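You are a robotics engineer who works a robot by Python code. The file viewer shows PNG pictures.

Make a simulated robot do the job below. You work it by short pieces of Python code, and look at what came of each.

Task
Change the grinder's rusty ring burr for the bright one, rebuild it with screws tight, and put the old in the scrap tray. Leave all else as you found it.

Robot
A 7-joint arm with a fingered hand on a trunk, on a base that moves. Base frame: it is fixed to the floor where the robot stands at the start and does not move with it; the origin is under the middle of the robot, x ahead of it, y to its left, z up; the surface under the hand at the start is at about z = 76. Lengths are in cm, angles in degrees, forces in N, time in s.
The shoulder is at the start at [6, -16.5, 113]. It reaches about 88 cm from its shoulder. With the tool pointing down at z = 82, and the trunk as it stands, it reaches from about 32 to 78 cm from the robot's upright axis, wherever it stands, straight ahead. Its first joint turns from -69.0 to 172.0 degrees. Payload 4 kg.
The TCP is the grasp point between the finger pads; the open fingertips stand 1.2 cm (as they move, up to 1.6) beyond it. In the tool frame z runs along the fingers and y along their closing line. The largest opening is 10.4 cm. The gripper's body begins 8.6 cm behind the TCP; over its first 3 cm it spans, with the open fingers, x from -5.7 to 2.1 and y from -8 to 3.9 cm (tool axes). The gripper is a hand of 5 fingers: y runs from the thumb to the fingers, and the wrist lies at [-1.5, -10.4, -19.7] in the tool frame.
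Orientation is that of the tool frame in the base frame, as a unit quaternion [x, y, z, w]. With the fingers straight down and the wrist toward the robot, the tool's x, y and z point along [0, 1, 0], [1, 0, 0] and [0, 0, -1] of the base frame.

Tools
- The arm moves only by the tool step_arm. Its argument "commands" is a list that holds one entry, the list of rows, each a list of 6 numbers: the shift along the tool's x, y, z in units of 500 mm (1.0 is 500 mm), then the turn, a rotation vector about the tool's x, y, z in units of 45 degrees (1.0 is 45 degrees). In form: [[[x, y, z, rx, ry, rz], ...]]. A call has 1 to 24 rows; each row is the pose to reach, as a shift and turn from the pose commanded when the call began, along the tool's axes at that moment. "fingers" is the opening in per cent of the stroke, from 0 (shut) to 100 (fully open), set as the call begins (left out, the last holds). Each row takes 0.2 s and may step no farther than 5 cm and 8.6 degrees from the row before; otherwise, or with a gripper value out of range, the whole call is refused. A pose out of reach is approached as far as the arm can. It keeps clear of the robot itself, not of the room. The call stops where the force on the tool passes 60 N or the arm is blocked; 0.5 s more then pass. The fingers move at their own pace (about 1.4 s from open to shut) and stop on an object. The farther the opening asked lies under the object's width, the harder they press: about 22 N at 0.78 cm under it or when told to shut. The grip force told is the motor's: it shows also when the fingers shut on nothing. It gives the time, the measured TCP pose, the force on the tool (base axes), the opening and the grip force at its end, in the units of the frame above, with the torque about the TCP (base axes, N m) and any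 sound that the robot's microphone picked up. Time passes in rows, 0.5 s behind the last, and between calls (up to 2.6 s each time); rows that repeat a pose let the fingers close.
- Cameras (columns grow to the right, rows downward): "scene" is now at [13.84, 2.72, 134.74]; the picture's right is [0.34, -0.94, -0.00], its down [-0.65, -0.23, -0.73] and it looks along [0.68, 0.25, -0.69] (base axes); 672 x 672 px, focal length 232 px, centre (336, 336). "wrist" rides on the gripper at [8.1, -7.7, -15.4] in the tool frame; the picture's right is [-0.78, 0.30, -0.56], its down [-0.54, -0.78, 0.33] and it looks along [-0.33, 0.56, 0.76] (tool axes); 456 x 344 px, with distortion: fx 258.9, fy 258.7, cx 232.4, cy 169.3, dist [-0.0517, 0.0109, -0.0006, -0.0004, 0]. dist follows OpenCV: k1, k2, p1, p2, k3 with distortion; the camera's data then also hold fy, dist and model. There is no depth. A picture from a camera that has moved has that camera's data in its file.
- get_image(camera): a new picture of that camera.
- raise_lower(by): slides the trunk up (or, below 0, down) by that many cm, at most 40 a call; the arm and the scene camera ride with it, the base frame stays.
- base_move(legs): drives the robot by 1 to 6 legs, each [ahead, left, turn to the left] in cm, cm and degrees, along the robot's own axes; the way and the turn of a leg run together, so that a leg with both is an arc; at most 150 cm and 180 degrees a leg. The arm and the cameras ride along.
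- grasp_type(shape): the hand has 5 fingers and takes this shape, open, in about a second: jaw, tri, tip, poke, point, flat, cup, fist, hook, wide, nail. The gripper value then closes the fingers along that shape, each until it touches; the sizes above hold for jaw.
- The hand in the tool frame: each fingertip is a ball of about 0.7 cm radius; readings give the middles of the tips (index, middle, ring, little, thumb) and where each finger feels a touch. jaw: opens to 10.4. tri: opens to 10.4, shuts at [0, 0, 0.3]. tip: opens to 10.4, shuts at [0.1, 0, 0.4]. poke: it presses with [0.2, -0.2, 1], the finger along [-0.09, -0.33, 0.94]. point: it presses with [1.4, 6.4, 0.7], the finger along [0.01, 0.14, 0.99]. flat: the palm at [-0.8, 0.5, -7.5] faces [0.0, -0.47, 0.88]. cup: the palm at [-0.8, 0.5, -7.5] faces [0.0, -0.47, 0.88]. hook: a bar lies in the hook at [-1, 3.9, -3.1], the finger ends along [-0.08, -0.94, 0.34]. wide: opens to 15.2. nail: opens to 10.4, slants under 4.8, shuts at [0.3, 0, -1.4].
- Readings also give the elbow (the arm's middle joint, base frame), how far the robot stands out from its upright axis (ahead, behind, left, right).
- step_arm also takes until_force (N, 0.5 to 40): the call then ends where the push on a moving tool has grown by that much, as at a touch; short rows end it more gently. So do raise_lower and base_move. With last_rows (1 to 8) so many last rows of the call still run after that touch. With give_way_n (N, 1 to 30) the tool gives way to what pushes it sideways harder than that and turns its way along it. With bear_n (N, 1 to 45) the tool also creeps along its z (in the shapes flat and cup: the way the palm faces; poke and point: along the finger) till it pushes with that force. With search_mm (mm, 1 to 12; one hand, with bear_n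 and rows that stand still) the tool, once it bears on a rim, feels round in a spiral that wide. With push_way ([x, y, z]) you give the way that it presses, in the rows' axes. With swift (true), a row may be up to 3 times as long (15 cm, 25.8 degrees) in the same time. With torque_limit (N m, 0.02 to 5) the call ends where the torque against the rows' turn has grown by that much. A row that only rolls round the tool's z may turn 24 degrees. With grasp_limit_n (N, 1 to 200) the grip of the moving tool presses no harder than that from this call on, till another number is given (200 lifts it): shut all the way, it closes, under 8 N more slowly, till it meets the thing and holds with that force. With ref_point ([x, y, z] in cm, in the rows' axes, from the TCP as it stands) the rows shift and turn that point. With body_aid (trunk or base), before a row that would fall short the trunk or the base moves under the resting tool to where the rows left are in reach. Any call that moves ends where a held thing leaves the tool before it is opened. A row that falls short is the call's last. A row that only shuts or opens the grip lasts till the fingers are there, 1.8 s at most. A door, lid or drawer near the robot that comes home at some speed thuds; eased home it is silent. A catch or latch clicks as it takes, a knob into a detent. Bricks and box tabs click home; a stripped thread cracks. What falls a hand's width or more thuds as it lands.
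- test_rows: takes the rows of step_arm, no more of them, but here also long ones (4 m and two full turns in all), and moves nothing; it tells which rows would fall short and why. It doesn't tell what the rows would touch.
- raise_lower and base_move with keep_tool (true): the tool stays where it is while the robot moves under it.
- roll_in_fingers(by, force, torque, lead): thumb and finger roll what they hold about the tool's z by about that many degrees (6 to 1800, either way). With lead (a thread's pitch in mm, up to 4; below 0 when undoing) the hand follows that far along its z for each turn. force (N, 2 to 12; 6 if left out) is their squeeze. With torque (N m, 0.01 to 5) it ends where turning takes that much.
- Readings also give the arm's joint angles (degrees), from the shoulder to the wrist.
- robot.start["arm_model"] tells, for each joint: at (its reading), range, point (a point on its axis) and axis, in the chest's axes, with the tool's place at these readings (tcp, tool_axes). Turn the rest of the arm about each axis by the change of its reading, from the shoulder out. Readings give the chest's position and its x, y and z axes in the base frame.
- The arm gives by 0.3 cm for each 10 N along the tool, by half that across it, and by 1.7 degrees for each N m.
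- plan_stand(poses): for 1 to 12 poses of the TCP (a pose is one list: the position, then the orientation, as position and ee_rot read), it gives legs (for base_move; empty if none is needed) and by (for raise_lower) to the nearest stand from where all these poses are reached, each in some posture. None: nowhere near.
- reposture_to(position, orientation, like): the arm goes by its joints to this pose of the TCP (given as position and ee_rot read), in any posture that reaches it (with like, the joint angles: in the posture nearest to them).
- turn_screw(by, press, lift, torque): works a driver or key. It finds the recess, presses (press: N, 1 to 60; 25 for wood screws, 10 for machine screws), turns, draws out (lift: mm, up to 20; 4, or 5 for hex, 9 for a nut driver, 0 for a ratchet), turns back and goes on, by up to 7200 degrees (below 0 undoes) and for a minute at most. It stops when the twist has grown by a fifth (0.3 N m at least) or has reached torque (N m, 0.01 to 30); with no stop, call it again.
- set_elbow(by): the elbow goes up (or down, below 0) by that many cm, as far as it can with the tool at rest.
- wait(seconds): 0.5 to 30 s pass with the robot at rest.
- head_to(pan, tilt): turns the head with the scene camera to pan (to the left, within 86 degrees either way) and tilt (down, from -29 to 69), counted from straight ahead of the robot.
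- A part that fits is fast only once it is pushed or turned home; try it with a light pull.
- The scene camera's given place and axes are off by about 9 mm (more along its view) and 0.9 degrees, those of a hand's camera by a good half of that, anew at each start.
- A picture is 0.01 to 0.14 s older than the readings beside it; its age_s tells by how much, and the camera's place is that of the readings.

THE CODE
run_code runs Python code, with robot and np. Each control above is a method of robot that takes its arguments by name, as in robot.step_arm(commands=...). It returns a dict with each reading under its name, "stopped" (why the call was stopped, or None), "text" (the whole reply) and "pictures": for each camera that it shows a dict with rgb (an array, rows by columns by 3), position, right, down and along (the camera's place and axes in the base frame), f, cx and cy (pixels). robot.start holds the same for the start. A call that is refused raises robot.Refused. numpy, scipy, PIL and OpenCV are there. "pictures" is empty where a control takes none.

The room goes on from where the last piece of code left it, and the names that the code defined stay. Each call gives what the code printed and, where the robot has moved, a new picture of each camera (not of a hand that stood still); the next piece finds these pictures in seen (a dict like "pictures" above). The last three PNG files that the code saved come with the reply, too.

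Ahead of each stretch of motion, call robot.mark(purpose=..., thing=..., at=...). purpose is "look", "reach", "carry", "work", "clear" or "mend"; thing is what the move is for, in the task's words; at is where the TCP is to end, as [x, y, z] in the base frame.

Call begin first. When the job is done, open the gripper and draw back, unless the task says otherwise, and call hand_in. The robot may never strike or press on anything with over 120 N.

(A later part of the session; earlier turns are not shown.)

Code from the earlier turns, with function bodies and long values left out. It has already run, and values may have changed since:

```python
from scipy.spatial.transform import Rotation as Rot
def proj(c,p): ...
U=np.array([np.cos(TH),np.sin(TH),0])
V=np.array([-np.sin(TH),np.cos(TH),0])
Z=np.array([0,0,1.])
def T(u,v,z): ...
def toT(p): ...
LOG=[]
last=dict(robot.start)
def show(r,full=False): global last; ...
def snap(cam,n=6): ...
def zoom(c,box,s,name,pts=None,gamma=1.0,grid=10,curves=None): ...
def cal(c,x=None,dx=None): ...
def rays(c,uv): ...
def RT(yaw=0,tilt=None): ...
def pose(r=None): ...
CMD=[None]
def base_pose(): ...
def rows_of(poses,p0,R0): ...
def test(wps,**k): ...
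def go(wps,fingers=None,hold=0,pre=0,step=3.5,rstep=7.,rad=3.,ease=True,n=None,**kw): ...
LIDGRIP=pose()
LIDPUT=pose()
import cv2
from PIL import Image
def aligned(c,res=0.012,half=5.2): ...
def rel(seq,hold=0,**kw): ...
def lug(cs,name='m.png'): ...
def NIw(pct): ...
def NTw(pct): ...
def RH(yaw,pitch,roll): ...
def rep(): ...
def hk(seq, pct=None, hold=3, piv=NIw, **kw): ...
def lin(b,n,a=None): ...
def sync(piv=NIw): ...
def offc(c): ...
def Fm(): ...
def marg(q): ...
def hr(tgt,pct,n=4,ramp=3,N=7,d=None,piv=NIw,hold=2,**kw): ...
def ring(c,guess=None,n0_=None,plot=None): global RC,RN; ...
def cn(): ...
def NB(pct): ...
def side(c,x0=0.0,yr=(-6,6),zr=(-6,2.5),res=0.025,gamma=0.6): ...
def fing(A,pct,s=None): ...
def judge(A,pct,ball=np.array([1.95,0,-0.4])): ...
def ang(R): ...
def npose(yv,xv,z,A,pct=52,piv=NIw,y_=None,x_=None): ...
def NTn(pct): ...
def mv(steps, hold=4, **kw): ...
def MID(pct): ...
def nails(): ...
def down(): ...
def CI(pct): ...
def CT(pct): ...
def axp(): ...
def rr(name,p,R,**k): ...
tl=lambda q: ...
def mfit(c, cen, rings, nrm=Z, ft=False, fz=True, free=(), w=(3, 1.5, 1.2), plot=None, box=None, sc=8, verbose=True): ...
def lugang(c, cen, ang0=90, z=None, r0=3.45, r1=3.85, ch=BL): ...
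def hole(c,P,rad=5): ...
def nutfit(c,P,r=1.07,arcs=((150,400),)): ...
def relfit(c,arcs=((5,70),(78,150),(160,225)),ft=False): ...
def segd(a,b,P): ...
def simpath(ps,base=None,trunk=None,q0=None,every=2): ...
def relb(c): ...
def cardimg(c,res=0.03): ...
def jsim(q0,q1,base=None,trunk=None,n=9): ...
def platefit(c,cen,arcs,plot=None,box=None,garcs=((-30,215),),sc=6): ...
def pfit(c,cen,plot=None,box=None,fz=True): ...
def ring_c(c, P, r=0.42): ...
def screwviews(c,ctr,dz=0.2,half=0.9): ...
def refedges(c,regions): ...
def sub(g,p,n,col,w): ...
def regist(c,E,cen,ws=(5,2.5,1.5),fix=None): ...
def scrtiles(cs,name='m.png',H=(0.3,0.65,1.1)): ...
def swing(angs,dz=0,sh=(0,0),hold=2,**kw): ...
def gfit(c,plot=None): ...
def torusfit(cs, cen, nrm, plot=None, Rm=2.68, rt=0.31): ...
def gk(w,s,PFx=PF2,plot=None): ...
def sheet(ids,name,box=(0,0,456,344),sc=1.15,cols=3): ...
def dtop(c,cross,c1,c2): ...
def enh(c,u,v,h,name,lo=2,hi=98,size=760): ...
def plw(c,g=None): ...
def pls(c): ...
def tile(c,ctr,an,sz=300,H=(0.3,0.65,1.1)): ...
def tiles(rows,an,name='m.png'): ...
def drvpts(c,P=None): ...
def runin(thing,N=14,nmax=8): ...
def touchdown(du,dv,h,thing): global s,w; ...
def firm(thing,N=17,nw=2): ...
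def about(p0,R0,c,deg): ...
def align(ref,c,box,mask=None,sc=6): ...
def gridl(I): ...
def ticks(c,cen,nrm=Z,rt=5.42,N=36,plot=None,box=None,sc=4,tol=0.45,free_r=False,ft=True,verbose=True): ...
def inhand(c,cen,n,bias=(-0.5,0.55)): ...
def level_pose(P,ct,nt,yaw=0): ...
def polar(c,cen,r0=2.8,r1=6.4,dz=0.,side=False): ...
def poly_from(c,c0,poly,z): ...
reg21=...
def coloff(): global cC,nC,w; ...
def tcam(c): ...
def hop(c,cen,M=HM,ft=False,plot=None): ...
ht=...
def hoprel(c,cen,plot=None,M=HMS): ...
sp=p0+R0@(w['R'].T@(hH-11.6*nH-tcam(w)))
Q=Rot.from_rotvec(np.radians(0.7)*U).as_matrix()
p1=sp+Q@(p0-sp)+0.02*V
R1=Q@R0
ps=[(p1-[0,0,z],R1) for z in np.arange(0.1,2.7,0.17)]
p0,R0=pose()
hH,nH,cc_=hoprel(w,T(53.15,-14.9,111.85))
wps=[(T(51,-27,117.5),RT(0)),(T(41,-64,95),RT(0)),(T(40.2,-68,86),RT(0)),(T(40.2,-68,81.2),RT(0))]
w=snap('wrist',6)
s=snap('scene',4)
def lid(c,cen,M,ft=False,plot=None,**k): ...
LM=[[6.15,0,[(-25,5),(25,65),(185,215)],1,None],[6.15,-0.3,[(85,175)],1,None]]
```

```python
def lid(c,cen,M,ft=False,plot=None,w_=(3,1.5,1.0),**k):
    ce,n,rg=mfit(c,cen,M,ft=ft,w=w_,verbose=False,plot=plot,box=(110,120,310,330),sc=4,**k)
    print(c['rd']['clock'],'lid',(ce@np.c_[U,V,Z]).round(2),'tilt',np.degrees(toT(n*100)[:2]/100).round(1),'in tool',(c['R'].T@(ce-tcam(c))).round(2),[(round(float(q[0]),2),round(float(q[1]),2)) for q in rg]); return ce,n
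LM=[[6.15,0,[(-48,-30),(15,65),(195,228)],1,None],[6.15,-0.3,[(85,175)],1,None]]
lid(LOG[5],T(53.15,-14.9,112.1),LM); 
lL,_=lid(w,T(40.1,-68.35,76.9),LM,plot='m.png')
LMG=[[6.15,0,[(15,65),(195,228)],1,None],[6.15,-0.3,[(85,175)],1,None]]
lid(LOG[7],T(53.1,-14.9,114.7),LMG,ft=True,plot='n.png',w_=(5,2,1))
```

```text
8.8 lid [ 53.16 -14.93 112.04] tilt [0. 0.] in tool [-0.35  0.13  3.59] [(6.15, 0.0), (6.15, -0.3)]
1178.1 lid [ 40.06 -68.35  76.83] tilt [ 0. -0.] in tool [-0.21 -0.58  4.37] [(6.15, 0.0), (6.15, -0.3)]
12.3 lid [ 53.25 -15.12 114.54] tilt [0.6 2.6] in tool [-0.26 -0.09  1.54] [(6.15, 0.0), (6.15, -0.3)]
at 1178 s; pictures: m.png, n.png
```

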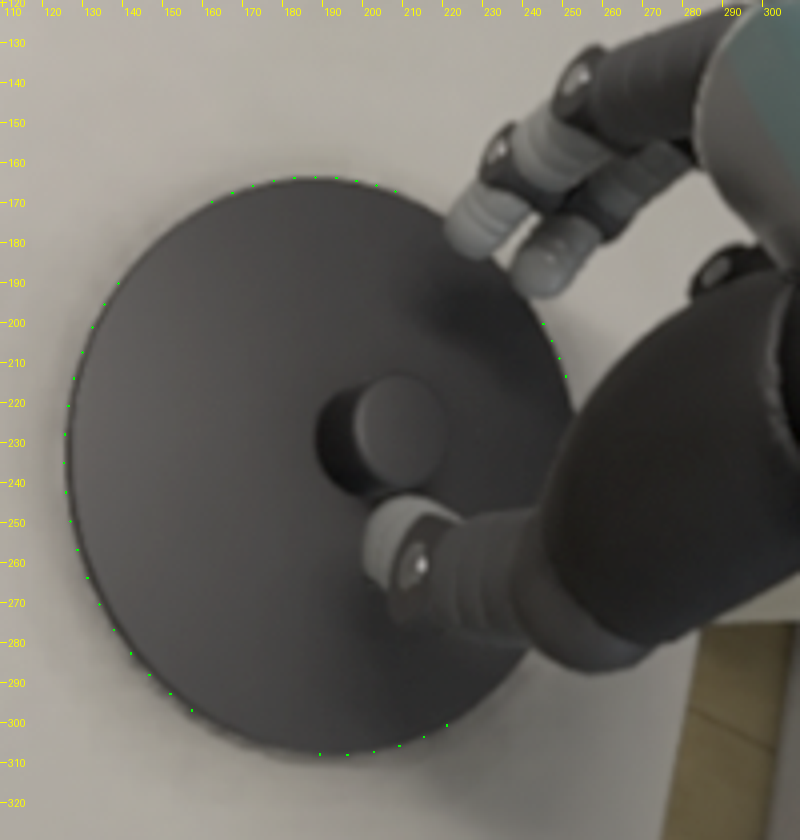

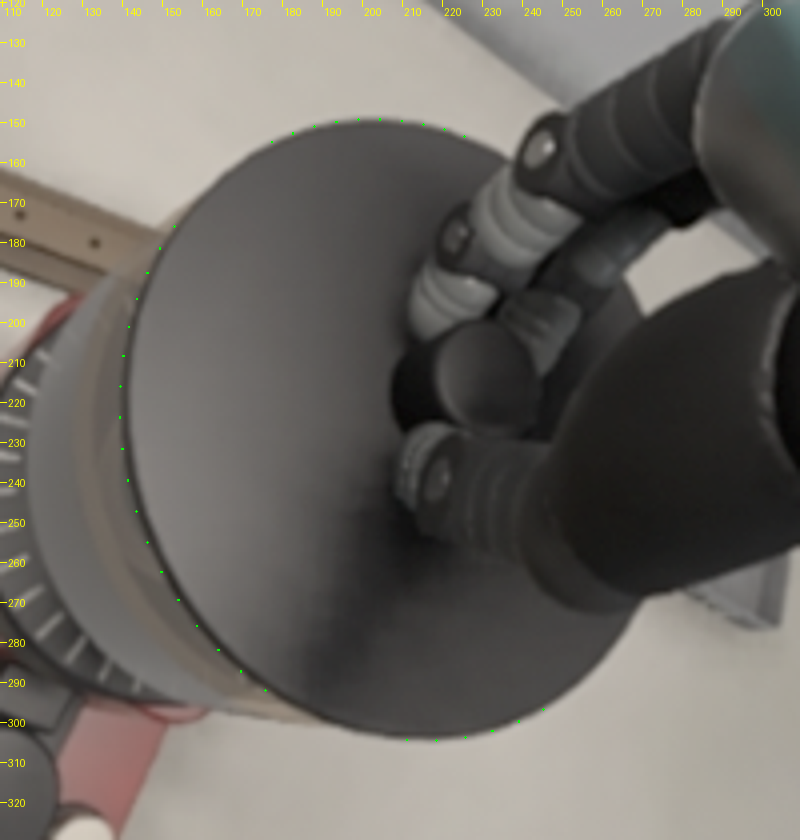

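```python
p0,R0=base_pose()
go([(p0+R0@np.array([-0.05,-0.48,1.3]),R0),(p0+R0@np.array([-0.05,-0.48,2.9]),R0)],step=1.0,rad=0.6)
go([],hold=4,fingers=0,grasp_limit_n=18)
print(last['fingertips'])
w=snap('wrist',4); lL,nL=lid(w,lL,LMG,ft=True,plot='m.png')
```

```text
t 1179.3 T [ 40.23 -68.12  78.42] yaw 0.0 z [ 0. -0. -1.] F [-0.01  0.67  0.5 ] M [ 0.   -0.01  0.  ] w 4.95 ff 0.0 stop None
    joints allow a turn about the tool's z of: [200.0, -60.0]
t 1181.8 T [ 40.23 -68.11  78.44] yaw 0.0 z [ 0. -0. -1.] F [ 0.68 -0.21  0.1 ] M [ 0.01 -0.   -0.01] w 1.51 ff 18.1 stop None
    mean force: [0.07, 0.0, -0.03]
    touch: [[0.71, 0.86, 0.43], [-0.6, 0.85, 0.41], -, -, [0.04, -1.33, 0.3]]
    joints allow a turn about the tool's z of: [200.0, -60.0]
[[0.96, 1.21, 0.43], [-0.84, 1.18, 0.36], [-2.5, -0.68, -6.3], [-3.6, -0.78, -6.79], [0.01, -1.87, 0.14]]
1181.8 lid [ 40.13 -68.17  76.87] tilt [ 0.6 -0.3] in tool [-0.1  -0.03  1.51] [(6.15, 0.0), (6.15, -0.3)]
at 1182 s; pictures: scene, wrist, m.png
```

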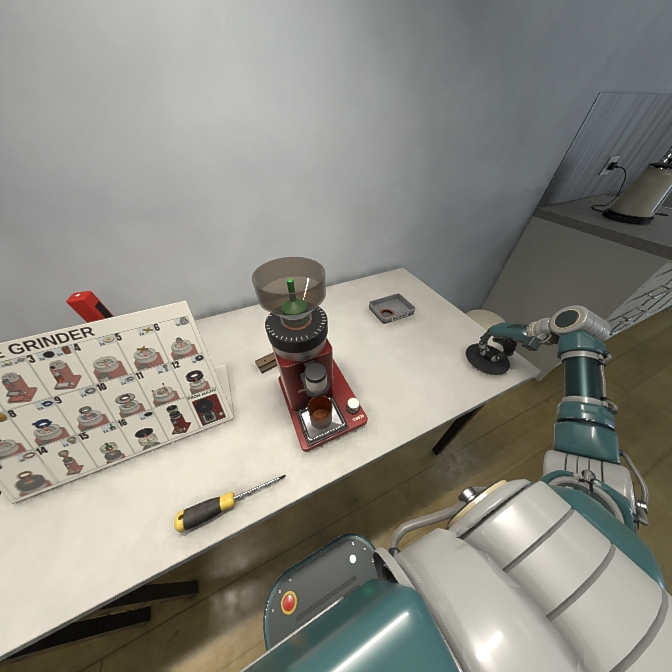

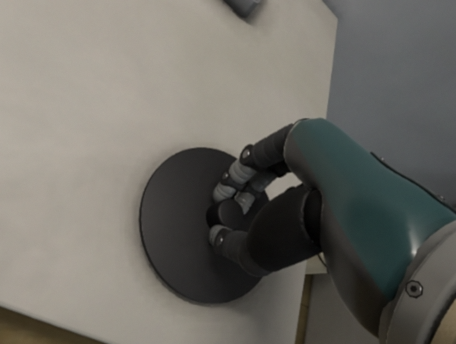

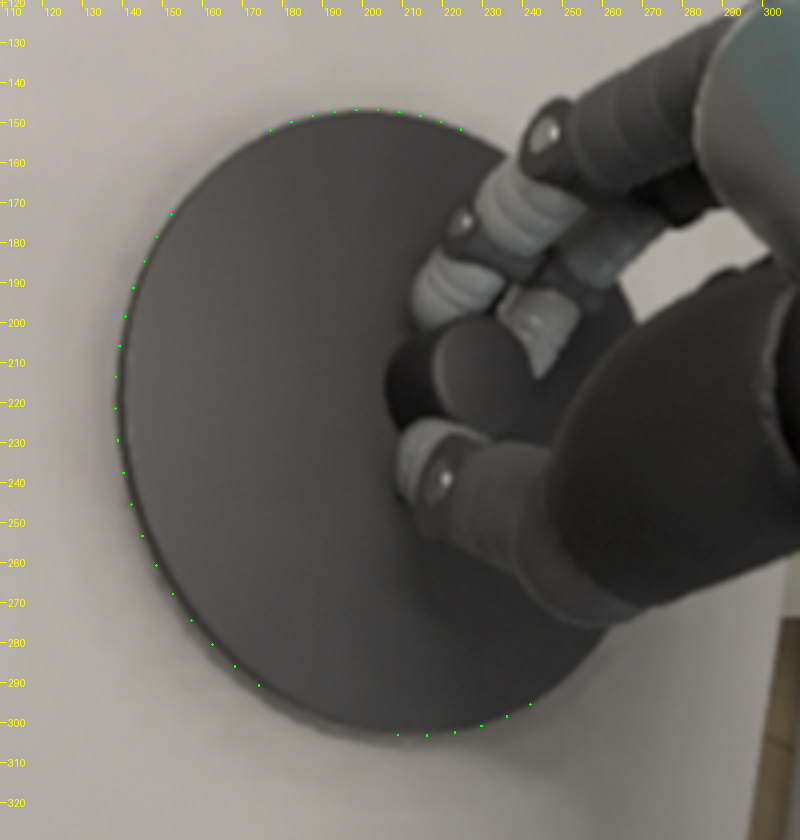

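```python
robot.mark(purpose='carry',thing='lid',at=[float(a) for a in T(53.12,-14.85,113.55)])
p0,R0=base_pose()
go([(p0+[0,0,3],R0)],step=1.3); print(last['fingertips'])
w=snap('wrist',3); lL,nL=lid(w,lL+[0,0,3],LMG,ft=True,w_=(5,2,1)); lt,ln=inhand(w,lL,nL,bias=(0,0))
if lt[2]<1.75 and np.linalg.norm(ln[:2])<0.09:
    wps=[(T(42,-62,96),RT(0)),(T(50,-36,116),RT(0))]
    go(wps,step=2.8,rad=4); print(last['fingertips'],last['joint angles'])
    w=snap('wrist',3); lL,nL=lid(w,tcam(w)+w['R']@lt,LMG,ft=True,plot='m.png',w_=(5,2,1)); lt,ln=inhand(w,lL,nL,bias=(0,0))
```

```text
t 1183.3 T [ 40.21 -68.24  81.43] yaw 0.0 z [ 0. -0. -1.] F [0.89 0.02 0.2 ] M [ 0.01 -0.05  0.03] w 1.5 ff 18.4 stop None
    touch: [[0.69, 0.75, 0.43], [-0.68, 0.96, 0.4], -, -, [0.04, -1.36, 0.29]]
    joints allow a turn about the tool's z of: [210.0, -70.0]
[[0.96, 1.21, 0.43], [-0.84, 1.18, 0.36], [-2.54, -0.54, -6.48], [-3.68, -0.58, -7.13], [0.01, -1.87, 0.14]]
1183.3 lid [ 40.2  -68.38  79.86] tilt [ 0.9 -0.6] in tool [-0.1  -0.03  1.53] [(6.15, 0.0), (6.15, -0.3)]
t 1187.6 T [ 50.25 -36.03 115.85] yaw 0.0 z [ 0. -0. -1.] F [-0.05  0.36  0.2 ] M [-0.02 -0.    0.02] w 1.39 ff 17.8 stop None
    touch: [[0.71, 0.84, 0.37], [-0.61, 0.87, 0.43], -, -, [0.03, -1.33, 0.29]]
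    joints allow a turn about the tool's z of: [120.0, -120.0]
[[0.88, 1.21, 0.39], [-0.84, 1.18, 0.36], [-2.5, -0.43, -6.5], [-3.74, -0.48, -7.1], [0.1, -1.82, 0.32]] [-4.5, 107.8, 39.5, 107.2, 101.1, -83.1, 28.3]
1187.6 lid [ 50.26 -36.15 114.39] tilt [ 0.8 -0.3] in tool [-0.11 -0.05  1.55] [(6.15, 0.0), (6.15, -0.3)]
at 1188 s; pictures: scene, wrist, m.png
```

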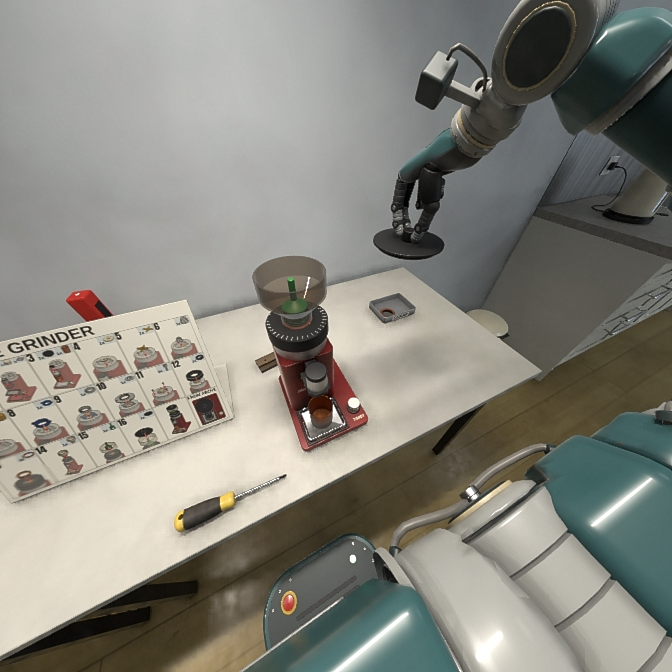

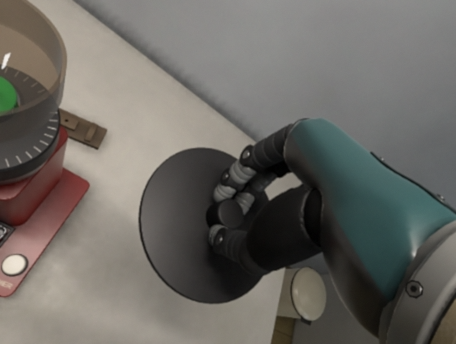

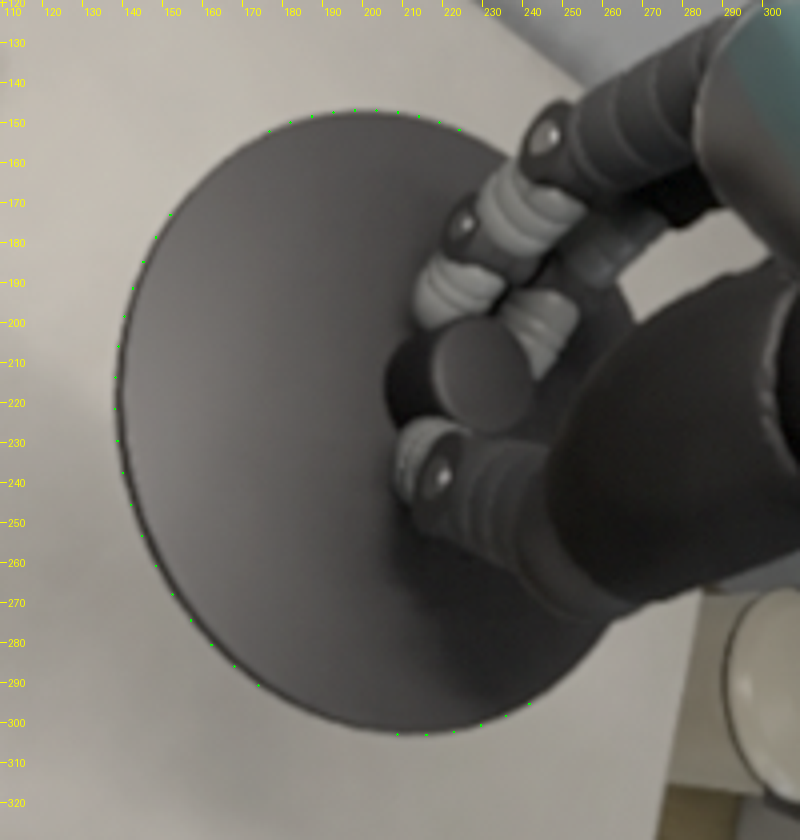

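```python
RA=RT(0); pA=T(53.1,-14.92,113.4)-RA@lt
go([(pA+[0,0,1.6]-2*V,RA),(pA,RA)],step=2.5,rad=1.5)
print(last['joint angles'])
w=snap('wrist',8); s=snap('scene',8)
lL,nL=lid(w,tcam(w)+w['R']@lt,LMG,ft=True,plot='o.png',w_=(3,1.5,1))
sheet([5,w],'m.png',(70,130,290,330),4,2); zoom(s,(235,225,345,345),8,'n.png')
```

```text
t 1190.2 T [ 53.34 -14.8  114.87] yaw 0.0 z [ 0. -0. -1.] F [0.36 0.05 0.1 ] M [-0.01 -0.02 -0.02] w 1.39 ff 17.7 stop None
    touch: [[0.74, 0.8, 0.44], [-0.67, 0.89, 0.37], -, -, [0.01, -1.37, 0.28]]
    joints allow a turn about the tool's z of: [50.0, -140.0]
[-18.0, 138.2, 47.7, 113.4, 107.8, -65.7, 58.4]
1190.2 lid [ 53.28 -14.92 113.43] tilt [ 0.7 -0.1] in tool [-0.12 -0.03  1.52] [(6.15, 0.0), (6.15, -0.3)]
at 1190 s; pictures: scene, wrist, o.png, m.png, n.png
```

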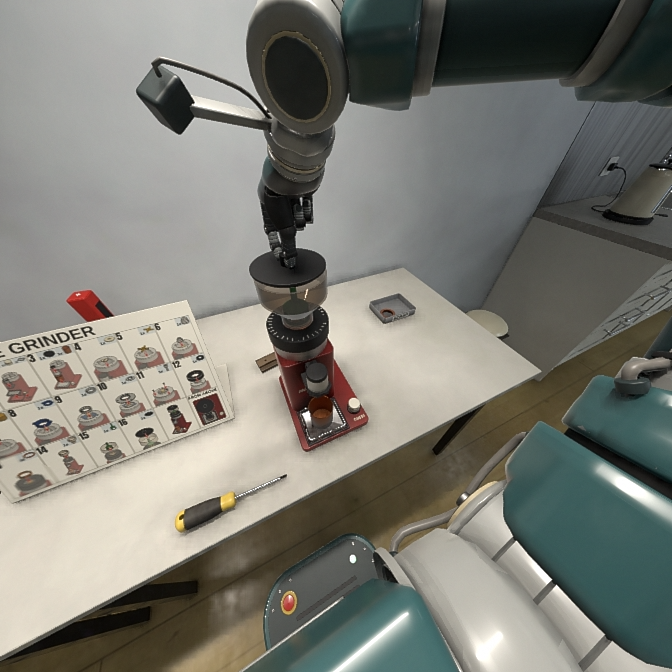

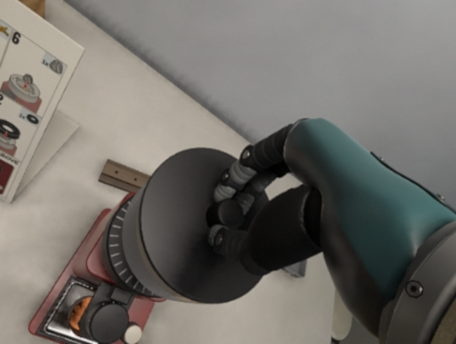

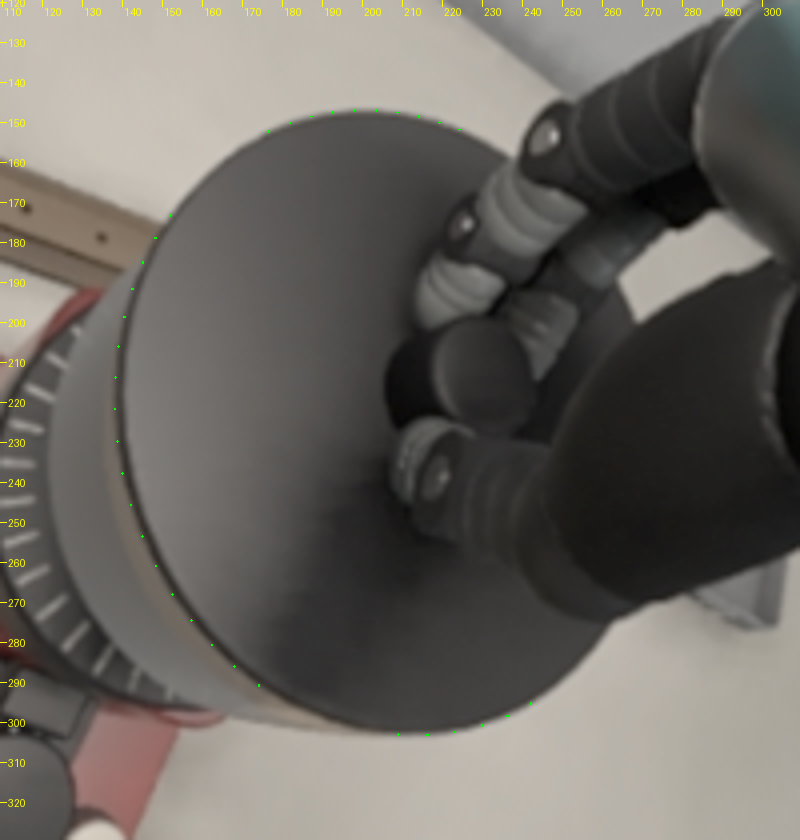

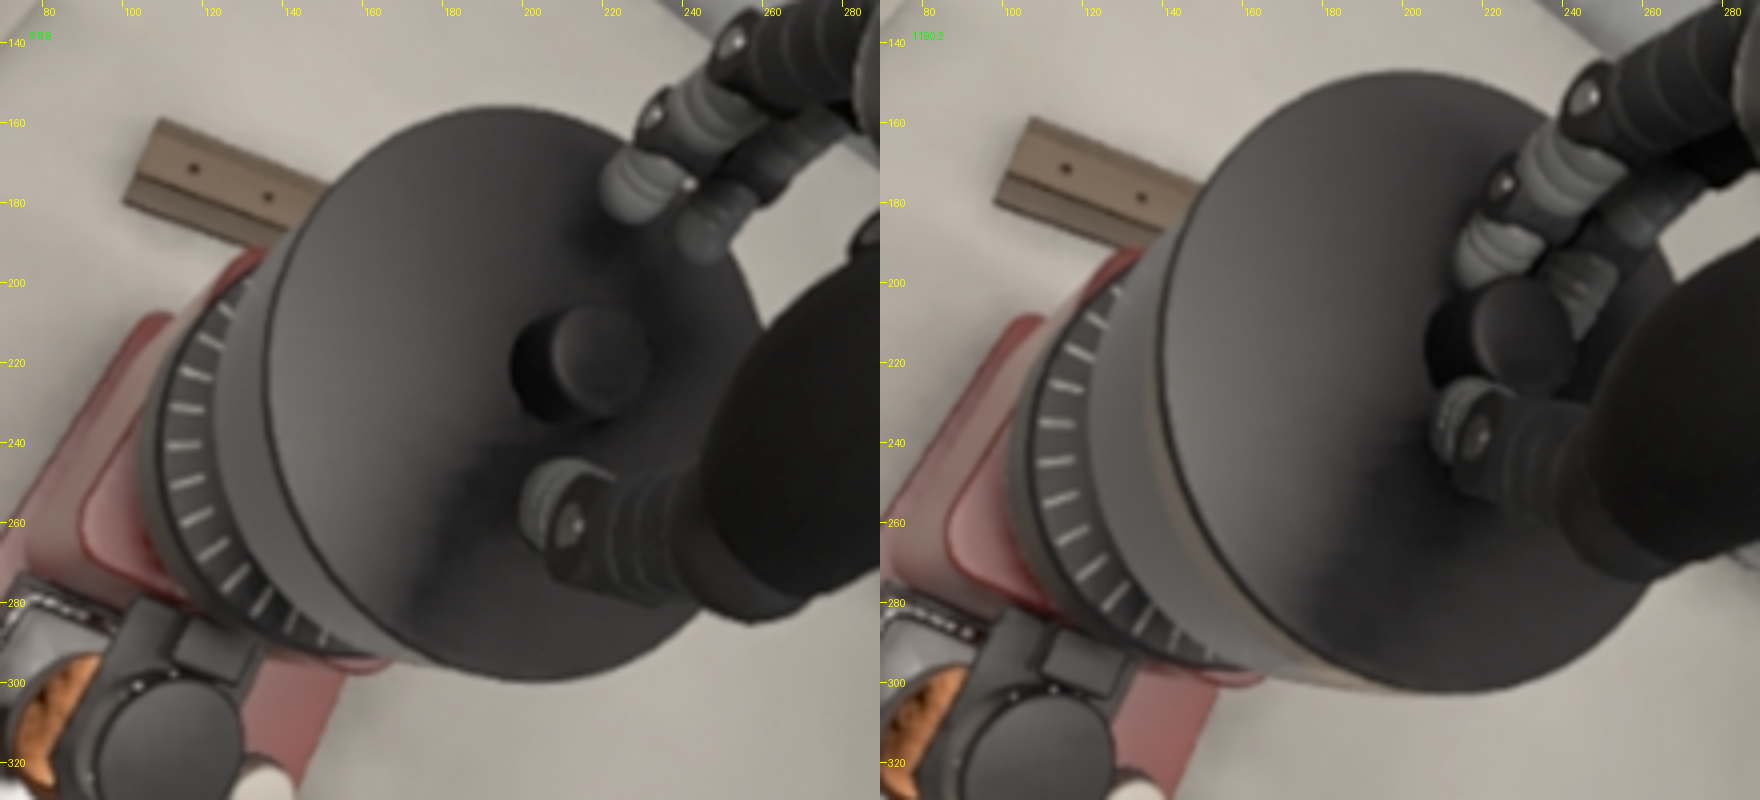

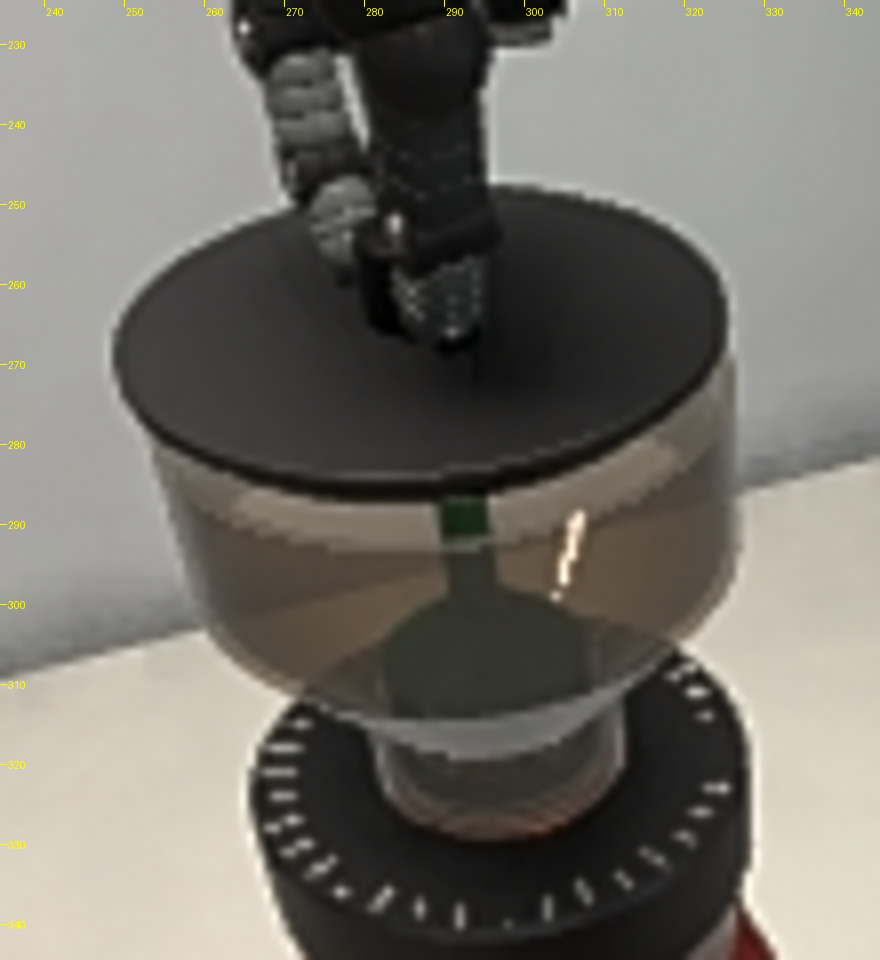

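```python
ref=LOG[5]; rg=[(poly_from(ref,LOG[21],p,z),z) for p,z in reg21]
E5=refedges(ref,rg); c5,_=lid(ref,T(53.15,-14.9,112.1),LMG)
wh=[c for c in LOG if c['cam']=='wrist' and c['rd']['clock']==1172.0][0]
xh=regist(wh,E5,c5); hh_,_,_=mfit(wh,T(53.15,-14.95,111.9),[[6.06,0,[(-60,65),(185,200)],1,None]],w=(3,1.5,1),verbose=False)
x9=regist(LOG[9],E5,c5); h9,_,_=mfit(LOG[9],T(53.1,-14.85,111.85),[[6.06,0,[(-60,65),(185,200)],1,None]],w=(3,1.5,1),verbose=False)
print('hopper now - then',toT((hh_-xh[:3])-(h9-x9[:3])),' old lid - old hopper',toT(c5-(h9-x9[:3])))
DH=(hh_-xh[:3])-(h9-x9[:3])
def lidoff():
    l2,_=lid(w,tcam(w)+w['R']@lt,LMG); x=regist(w,E5,c5); o=l2-(c5+x[:3]+DH); print('lid - seat',toT(o)); return o
o=lidoff()
sp=[c for c in LOG if c['cam']=='scene' and c['rd']['clock']==1172.0][0]
a,_,_=mfit(sp,T(52.9,-14.8,111.85),[[6.06,0,[(-100,-50),(10,90)],1,None],[6.06,-3.9,[(95,135),(205,245)],1,None]],w=(3,1.5,1),fz=True)
b,_,_=mfit(s,T(53,-14.8,113.4),[[6.15,0,[(-100,-45),(45,85)],1,None],[6.15,-0.3,[(95,245)],1,None]],w=(3,1.5,1),fz=True,plot='m.png',box=(235,225,345,345))
a2,_,_=mfit(s,a,[[6.06,-3.9,[(95,135),(205,245)],1,None]],w=(2,1.5,1),fz=False)
print(toT(b-a),toT(b-a2))
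```

```text
8.8 lid [ 53.16 -14.93 112.05] tilt [0. 0.] in tool [-0.35  0.13  3.59] [(6.15, 0.0), (6.15, -0.3)]
grinder shift [0.1  0.03 0.34] turn 0.07 n 366 res 0.10 sd [0.01 0.01 0.04 0.03]
grinder shift [-0.01  0.14  0.07] turn -0.07 n 368 res 0.11 sd [0.01 0.01 0.04 0.04]
hopper now - then [-0.01 -0.03  0.01]  old lid - old hopper [0.02 0.04 0.42]
1190.2 lid [ 53.29 -14.94 113.41] tilt [0. 0.] in tool [-0.14 -0.03  1.54] [(6.15, 0.0), (6.15, -0.3)]
grinder shift [-0.06 -0.07  0.3 ] turn -0.08 n 368 res 0.10 sd [0.01 0.01 0.03 0.03]
lid - seat [0.19 0.1  1.05]
centre [ 53.18 -14.94 111.75] tilt [-0. -0.] rings [(6.06, 0.0), (6.06, -3.9)] n [42, 23] res 0.08
centre [ 53.54 -14.85 113.19] tilt [-0. -0.] rings [(6.15, 0.0), (6.15, -0.3)] n [31, 45] res 0.13
centre [ 53.18 -14.95 111.75] tilt [-0. -0.] rings [(6.06, -3.9)] n [23] res 0.03
[0.36 0.09 1.44] [0.36 0.1  1.44]
at 1190 s; pictures: m.png
```

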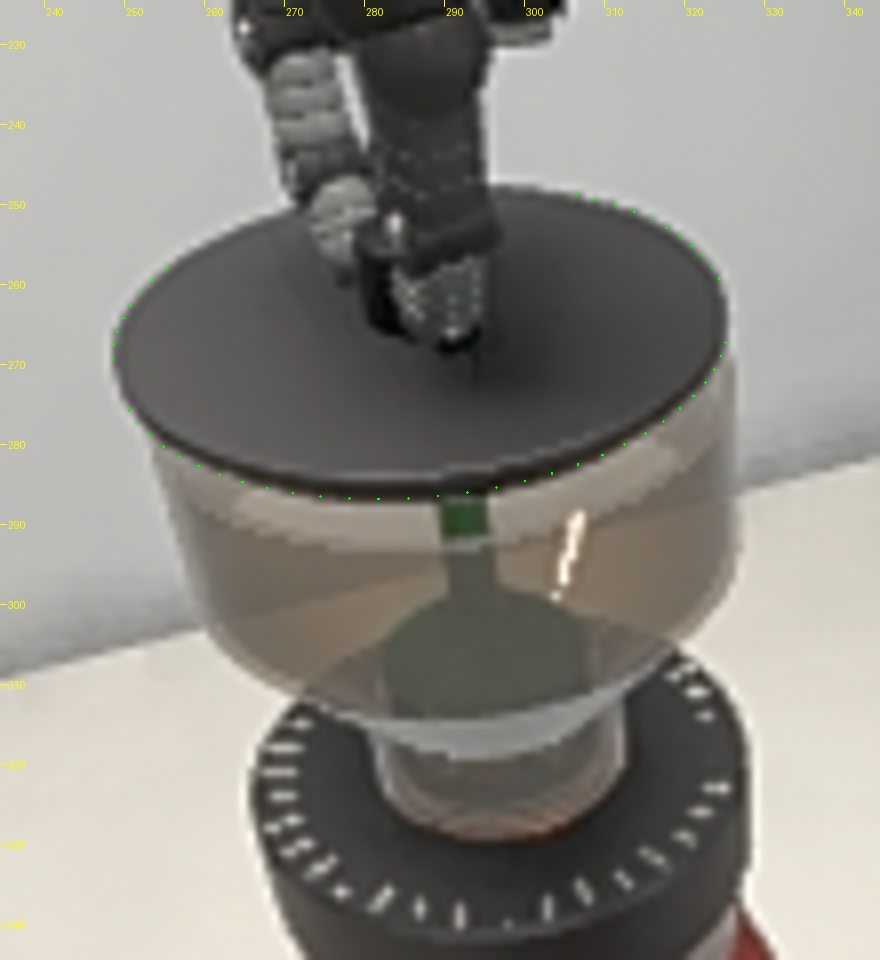

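```python
p0,R0=base_pose()
p1=p0-0.24*U-0.10*V
ps=[(p1-[0,0,0.05],R0),(p1-[0,0,0.12],R0)]+[(p1-[0,0,z],R0) for z in np.arange(0.25,1.8,0.15)]
r=show(robot.step_arm(commands=[rows_of(ps,p0,R0)],until_force=2.5)); CMD[0]=None
w=snap('wrist',6); s=snap('scene',6)
o=lidoff(); lid(w,tcam(w)+w['R']@lt,LMG,ft=True)
zoom(s,(235,225,345,345),8,'n.png')
```

```text
t 1193.0 T [ 53.11 -14.87 113.8 ] yaw 0.0 z [ 0. -0. -1.] F [-0.29  0.8   1.4 ] M [ 0.03 -0.03  0.01] w 1.36 ff 17.9 stop stopped in row 12: the force on the tool changed by as much as was asked; the commanded pose now lies on the row's line, as far along as the tool got
    touch: [[0.75, 0.82, 0.42], [-0.55, 0.85, 0.48], -, -, [-0.01, -1.27, 0.3]]
    joints allow a turn about the tool's z of: [60.0, -150.0]
    stopped in row 12: the force on the tool changed by as much as was asked; the commanded pose now lies on the row's line, as far along as the tool got
1193.0 lid [ 53.13 -14.95 112.18] tilt [0. 0.] in tool [-0.15 -0.01  1.52] [(6.15, 0.0), (6.15, -0.3)]
grinder shift [-0.    0.05  0.31] turn -0.00 n 367 res 0.10 sd [0.01 0.01 0.04 0.03]
lid - seat [-0.01 -0.04 -0.18]
1193.0 lid [ 53.14 -14.95 112.19] tilt [0.2 0.1] in tool [-0.14 -0.    1.51] [(6.15, 0.0), (6.15, -0.3)]
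at 1193 s; pictures: scene, wrist, n.png
```

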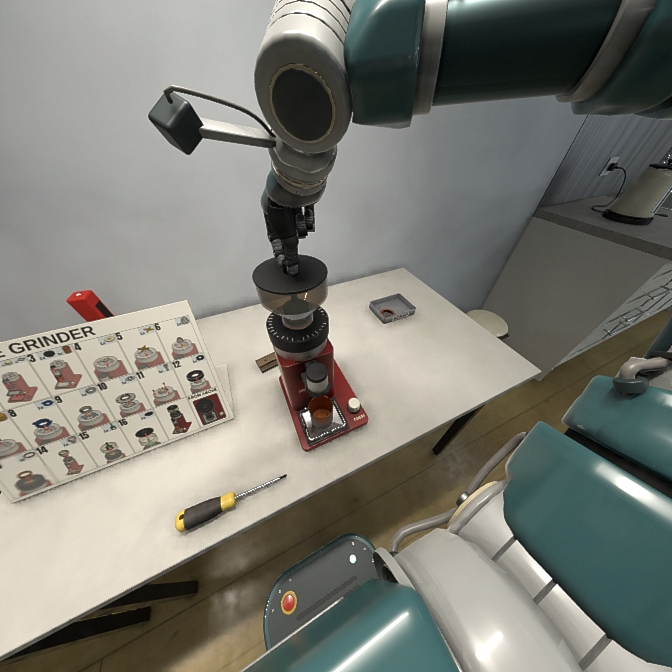

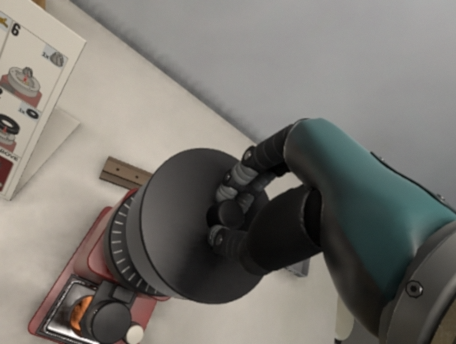

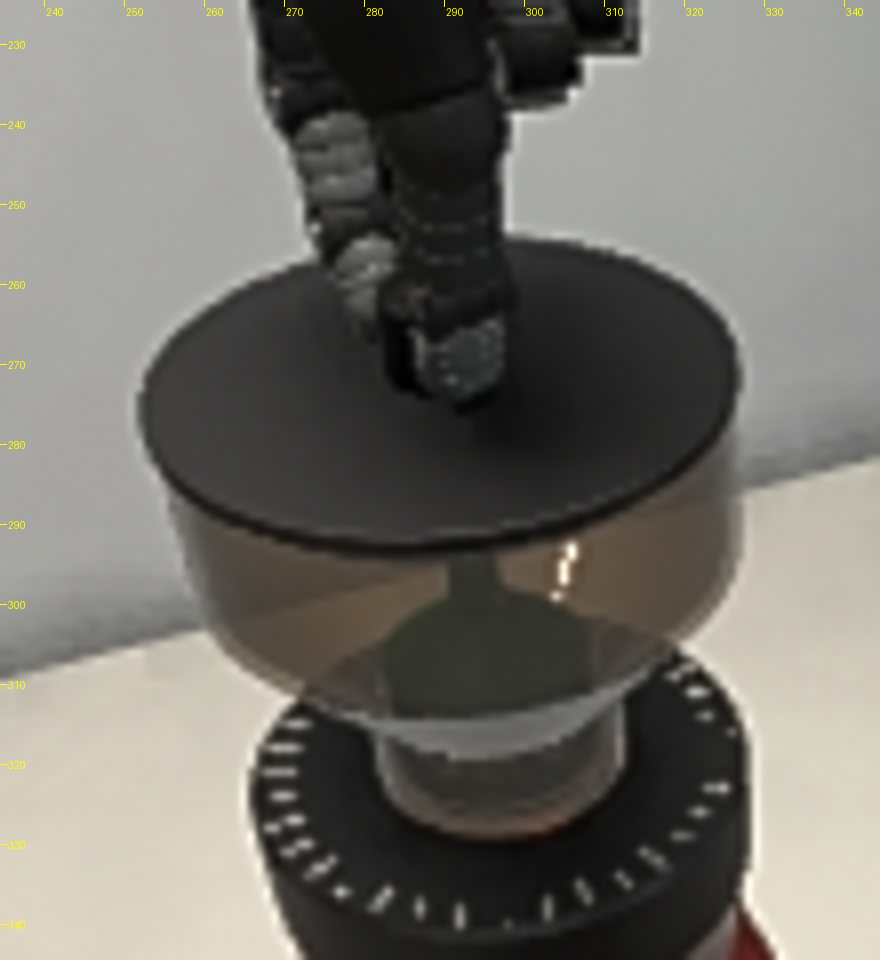

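```python
robot.mark(purpose='work',thing='lid (press home)',at=[float(a) for a in np.array(last['position'])-[0,0,0.1]])
r=show(robot.step_arm(commands=[[[0,0,0,0,0,0]]*3],bear_n=5)); CMD[0]=None
p0,R0=pose()
robot.mark(purpose='clear',thing='lid',at=[float(a) for a in T(42,-34,124)])
go([(p0+[0,0,4],R0)],pre=3,fingers=55,step=2)
w=snap('wrist',6); s=snap('scene',6)
l2,_=lid(w,T(53.15,-14.95,112.1),LM); x=regist(w,E5,c5); print('lid - old seat',toT(l2-(c5+x[:3])))
lid(w,l2,LM,ft=True); lid(LOG[3],T(53.15,-14.9,112.1),LM,ft=True)
sheet([3,w],'m.png',(70,130,290,330),4,2)
```

```text
t 1194.0 T [ 53.07 -14.9  113.78] yaw 0.0 z [ 0.01 -0.   -1.  ] F [ 0.34 -1.16  4.5 ] M [-0.08 -0.04 -0.04] w 1.35 ff 17.6 stop None
    mean force: [0.2, -0.03, 3.12]
    touch: [[0.54, 0.9, 0.42], [-0.62, 0.9, 0.55], -, -, [-0.01, -1.22, 0.28]]
    joints allow a turn about the tool's z of: [60.0, -150.0]
t 1197.4 T [ 53.24 -14.98 117.45] yaw 0.0 z [ 0.01 -0.   -1.  ] F [-0.48 -0.32  0.5 ] M [-0.    0.02  0.01] w 5.79 ff 0.1 stop None
    joints allow a turn about the tool's z of: [50.0, -140.0]
1197.4 lid [ 53.1  -14.96 112.1 ] tilt [ 0. -0.] in tool [-0.06 -0.09  5.36] [(6.15, 0.0), (6.15, -0.3)]
grinder shift [-0.05  0.04  0.2 ] turn -0.02 n 368 res 0.10 sd [0.01 0.01 0.04 0.04]
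lid - old seat [-0.   -0.07 -0.14]
1197.4 lid [ 53.1  -14.95 112.13] tilt [ 0.3 -0. ] in tool [-0.05 -0.09  5.34] [(6.15, 0.0), (6.15, -0.3)]
6.7 lid [ 53.13 -14.94 112.08] tilt [0.4 0.1] in tool [-0.46 -0.04  5.45] [(6.15, 0.0), (6.15, -0.3)]
at 1197 s; pictures: scene, wrist, m.png
```

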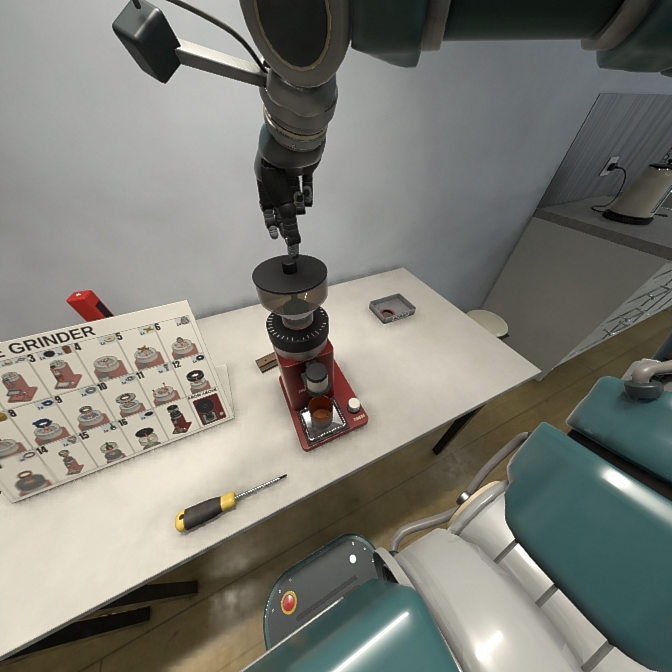

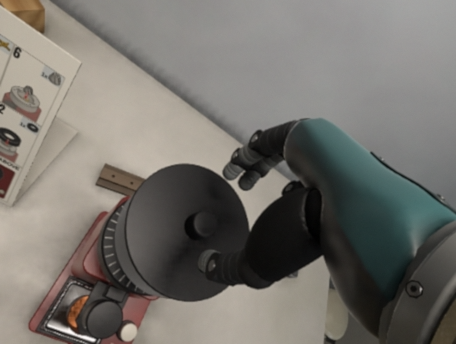

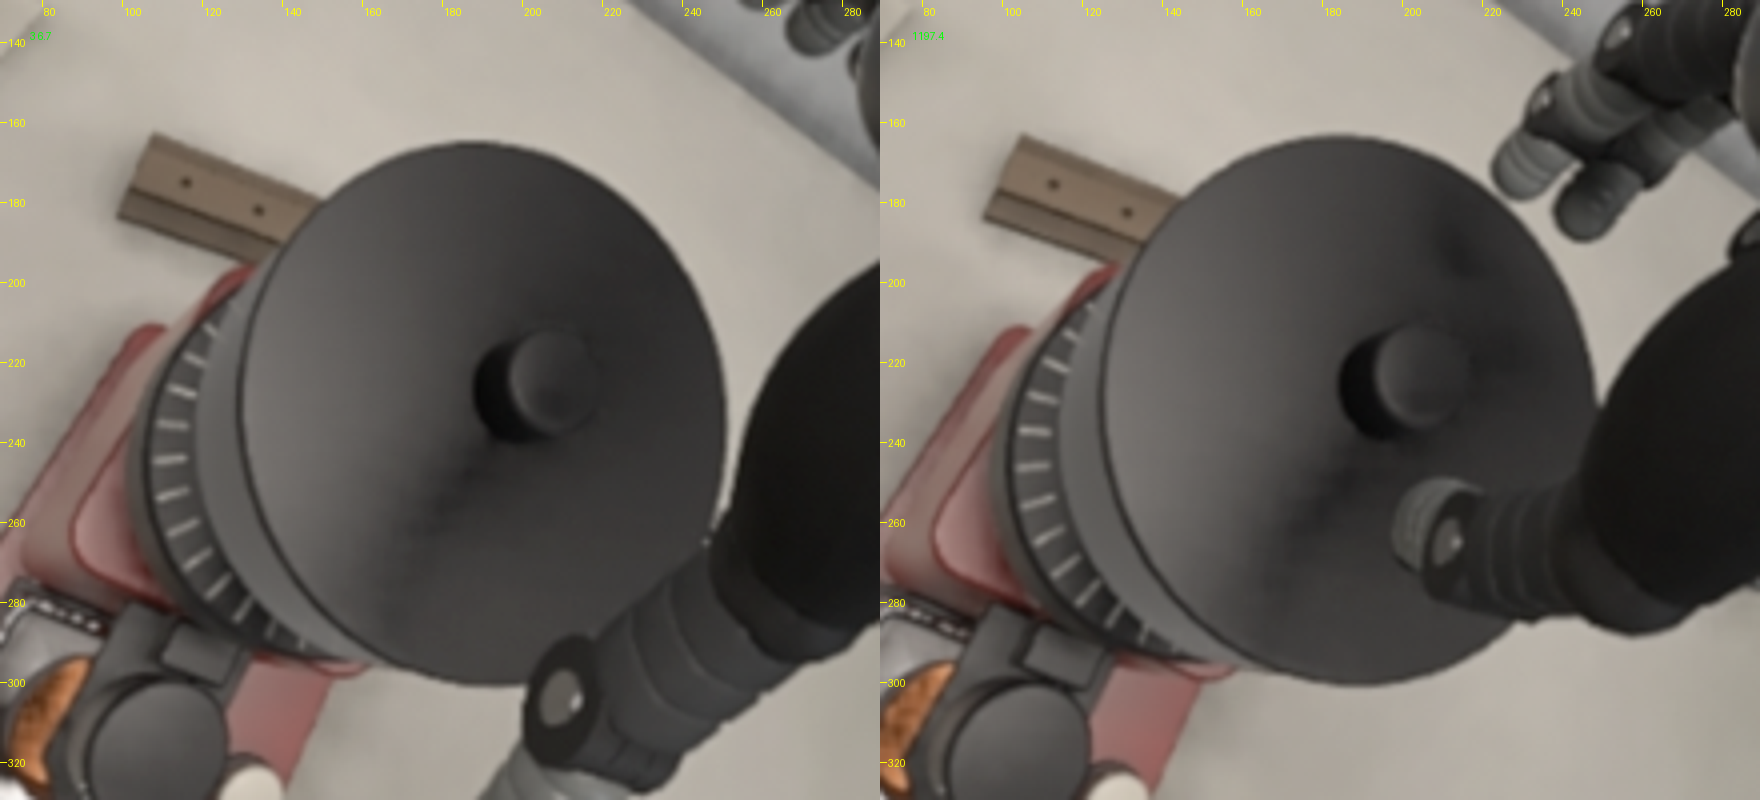

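```python
wps=[(T(51,-20,123),RT(0)),(T(42,-38,124),RT(0))]
test(wps)
go(wps,fingers=100,rad=3)
w=snap('wrist',6); s=snap('scene',6)
# warp the first scene picture onto the present view through the table plane
c0=LOG[0]; yy,xx=np.mgrid[200:560,0:600]; d=rays(cal(s),np.c_[xx.ravel(),yy.ravel()].astype(float)); o=cal(s)['position']
P=o+d*((76.5-o[2])/np.minimum(d[:,2],-1e-3))[:,None]; uv=proj(cal(c0),P).reshape(360,600,2).astype(np.float32)
W0=cv2.remap(c0['rgb'],uv[...,0],uv[...,1],cv2.INTER_CUBIC)
Image.fromarray(np.vstack([W0,s['rgb'][200:560,0:600]])).resize((1200,1440),Image.BICUBIC).save('m.png')
zoom(s,(230,235,430,460),5,'n.png')
```

```text
10 every row is in reach
fingertips at the last pose, as now bent (base frame): [[57.1, -14.0, 123.3], [57.9, -15.5, 123.3], [54.7, -18.9, 129.3], [55.0, -20.0, 130.0], [50.9, -17.9, 123.5]]
t 1200.0 T [ 42.21 -38.   123.71] yaw 0.0 z [-0. -0. -1.] F [ 0.14 -0.18 -0.7 ] M [ 0.   -0.02 -0.02] w 10.31 ff 0.1 stop None
    joints allow a turn about the tool's z of: [100.0, -90.0]
at 1200 s; pictures: scene, wrist, m.png, n.png
```

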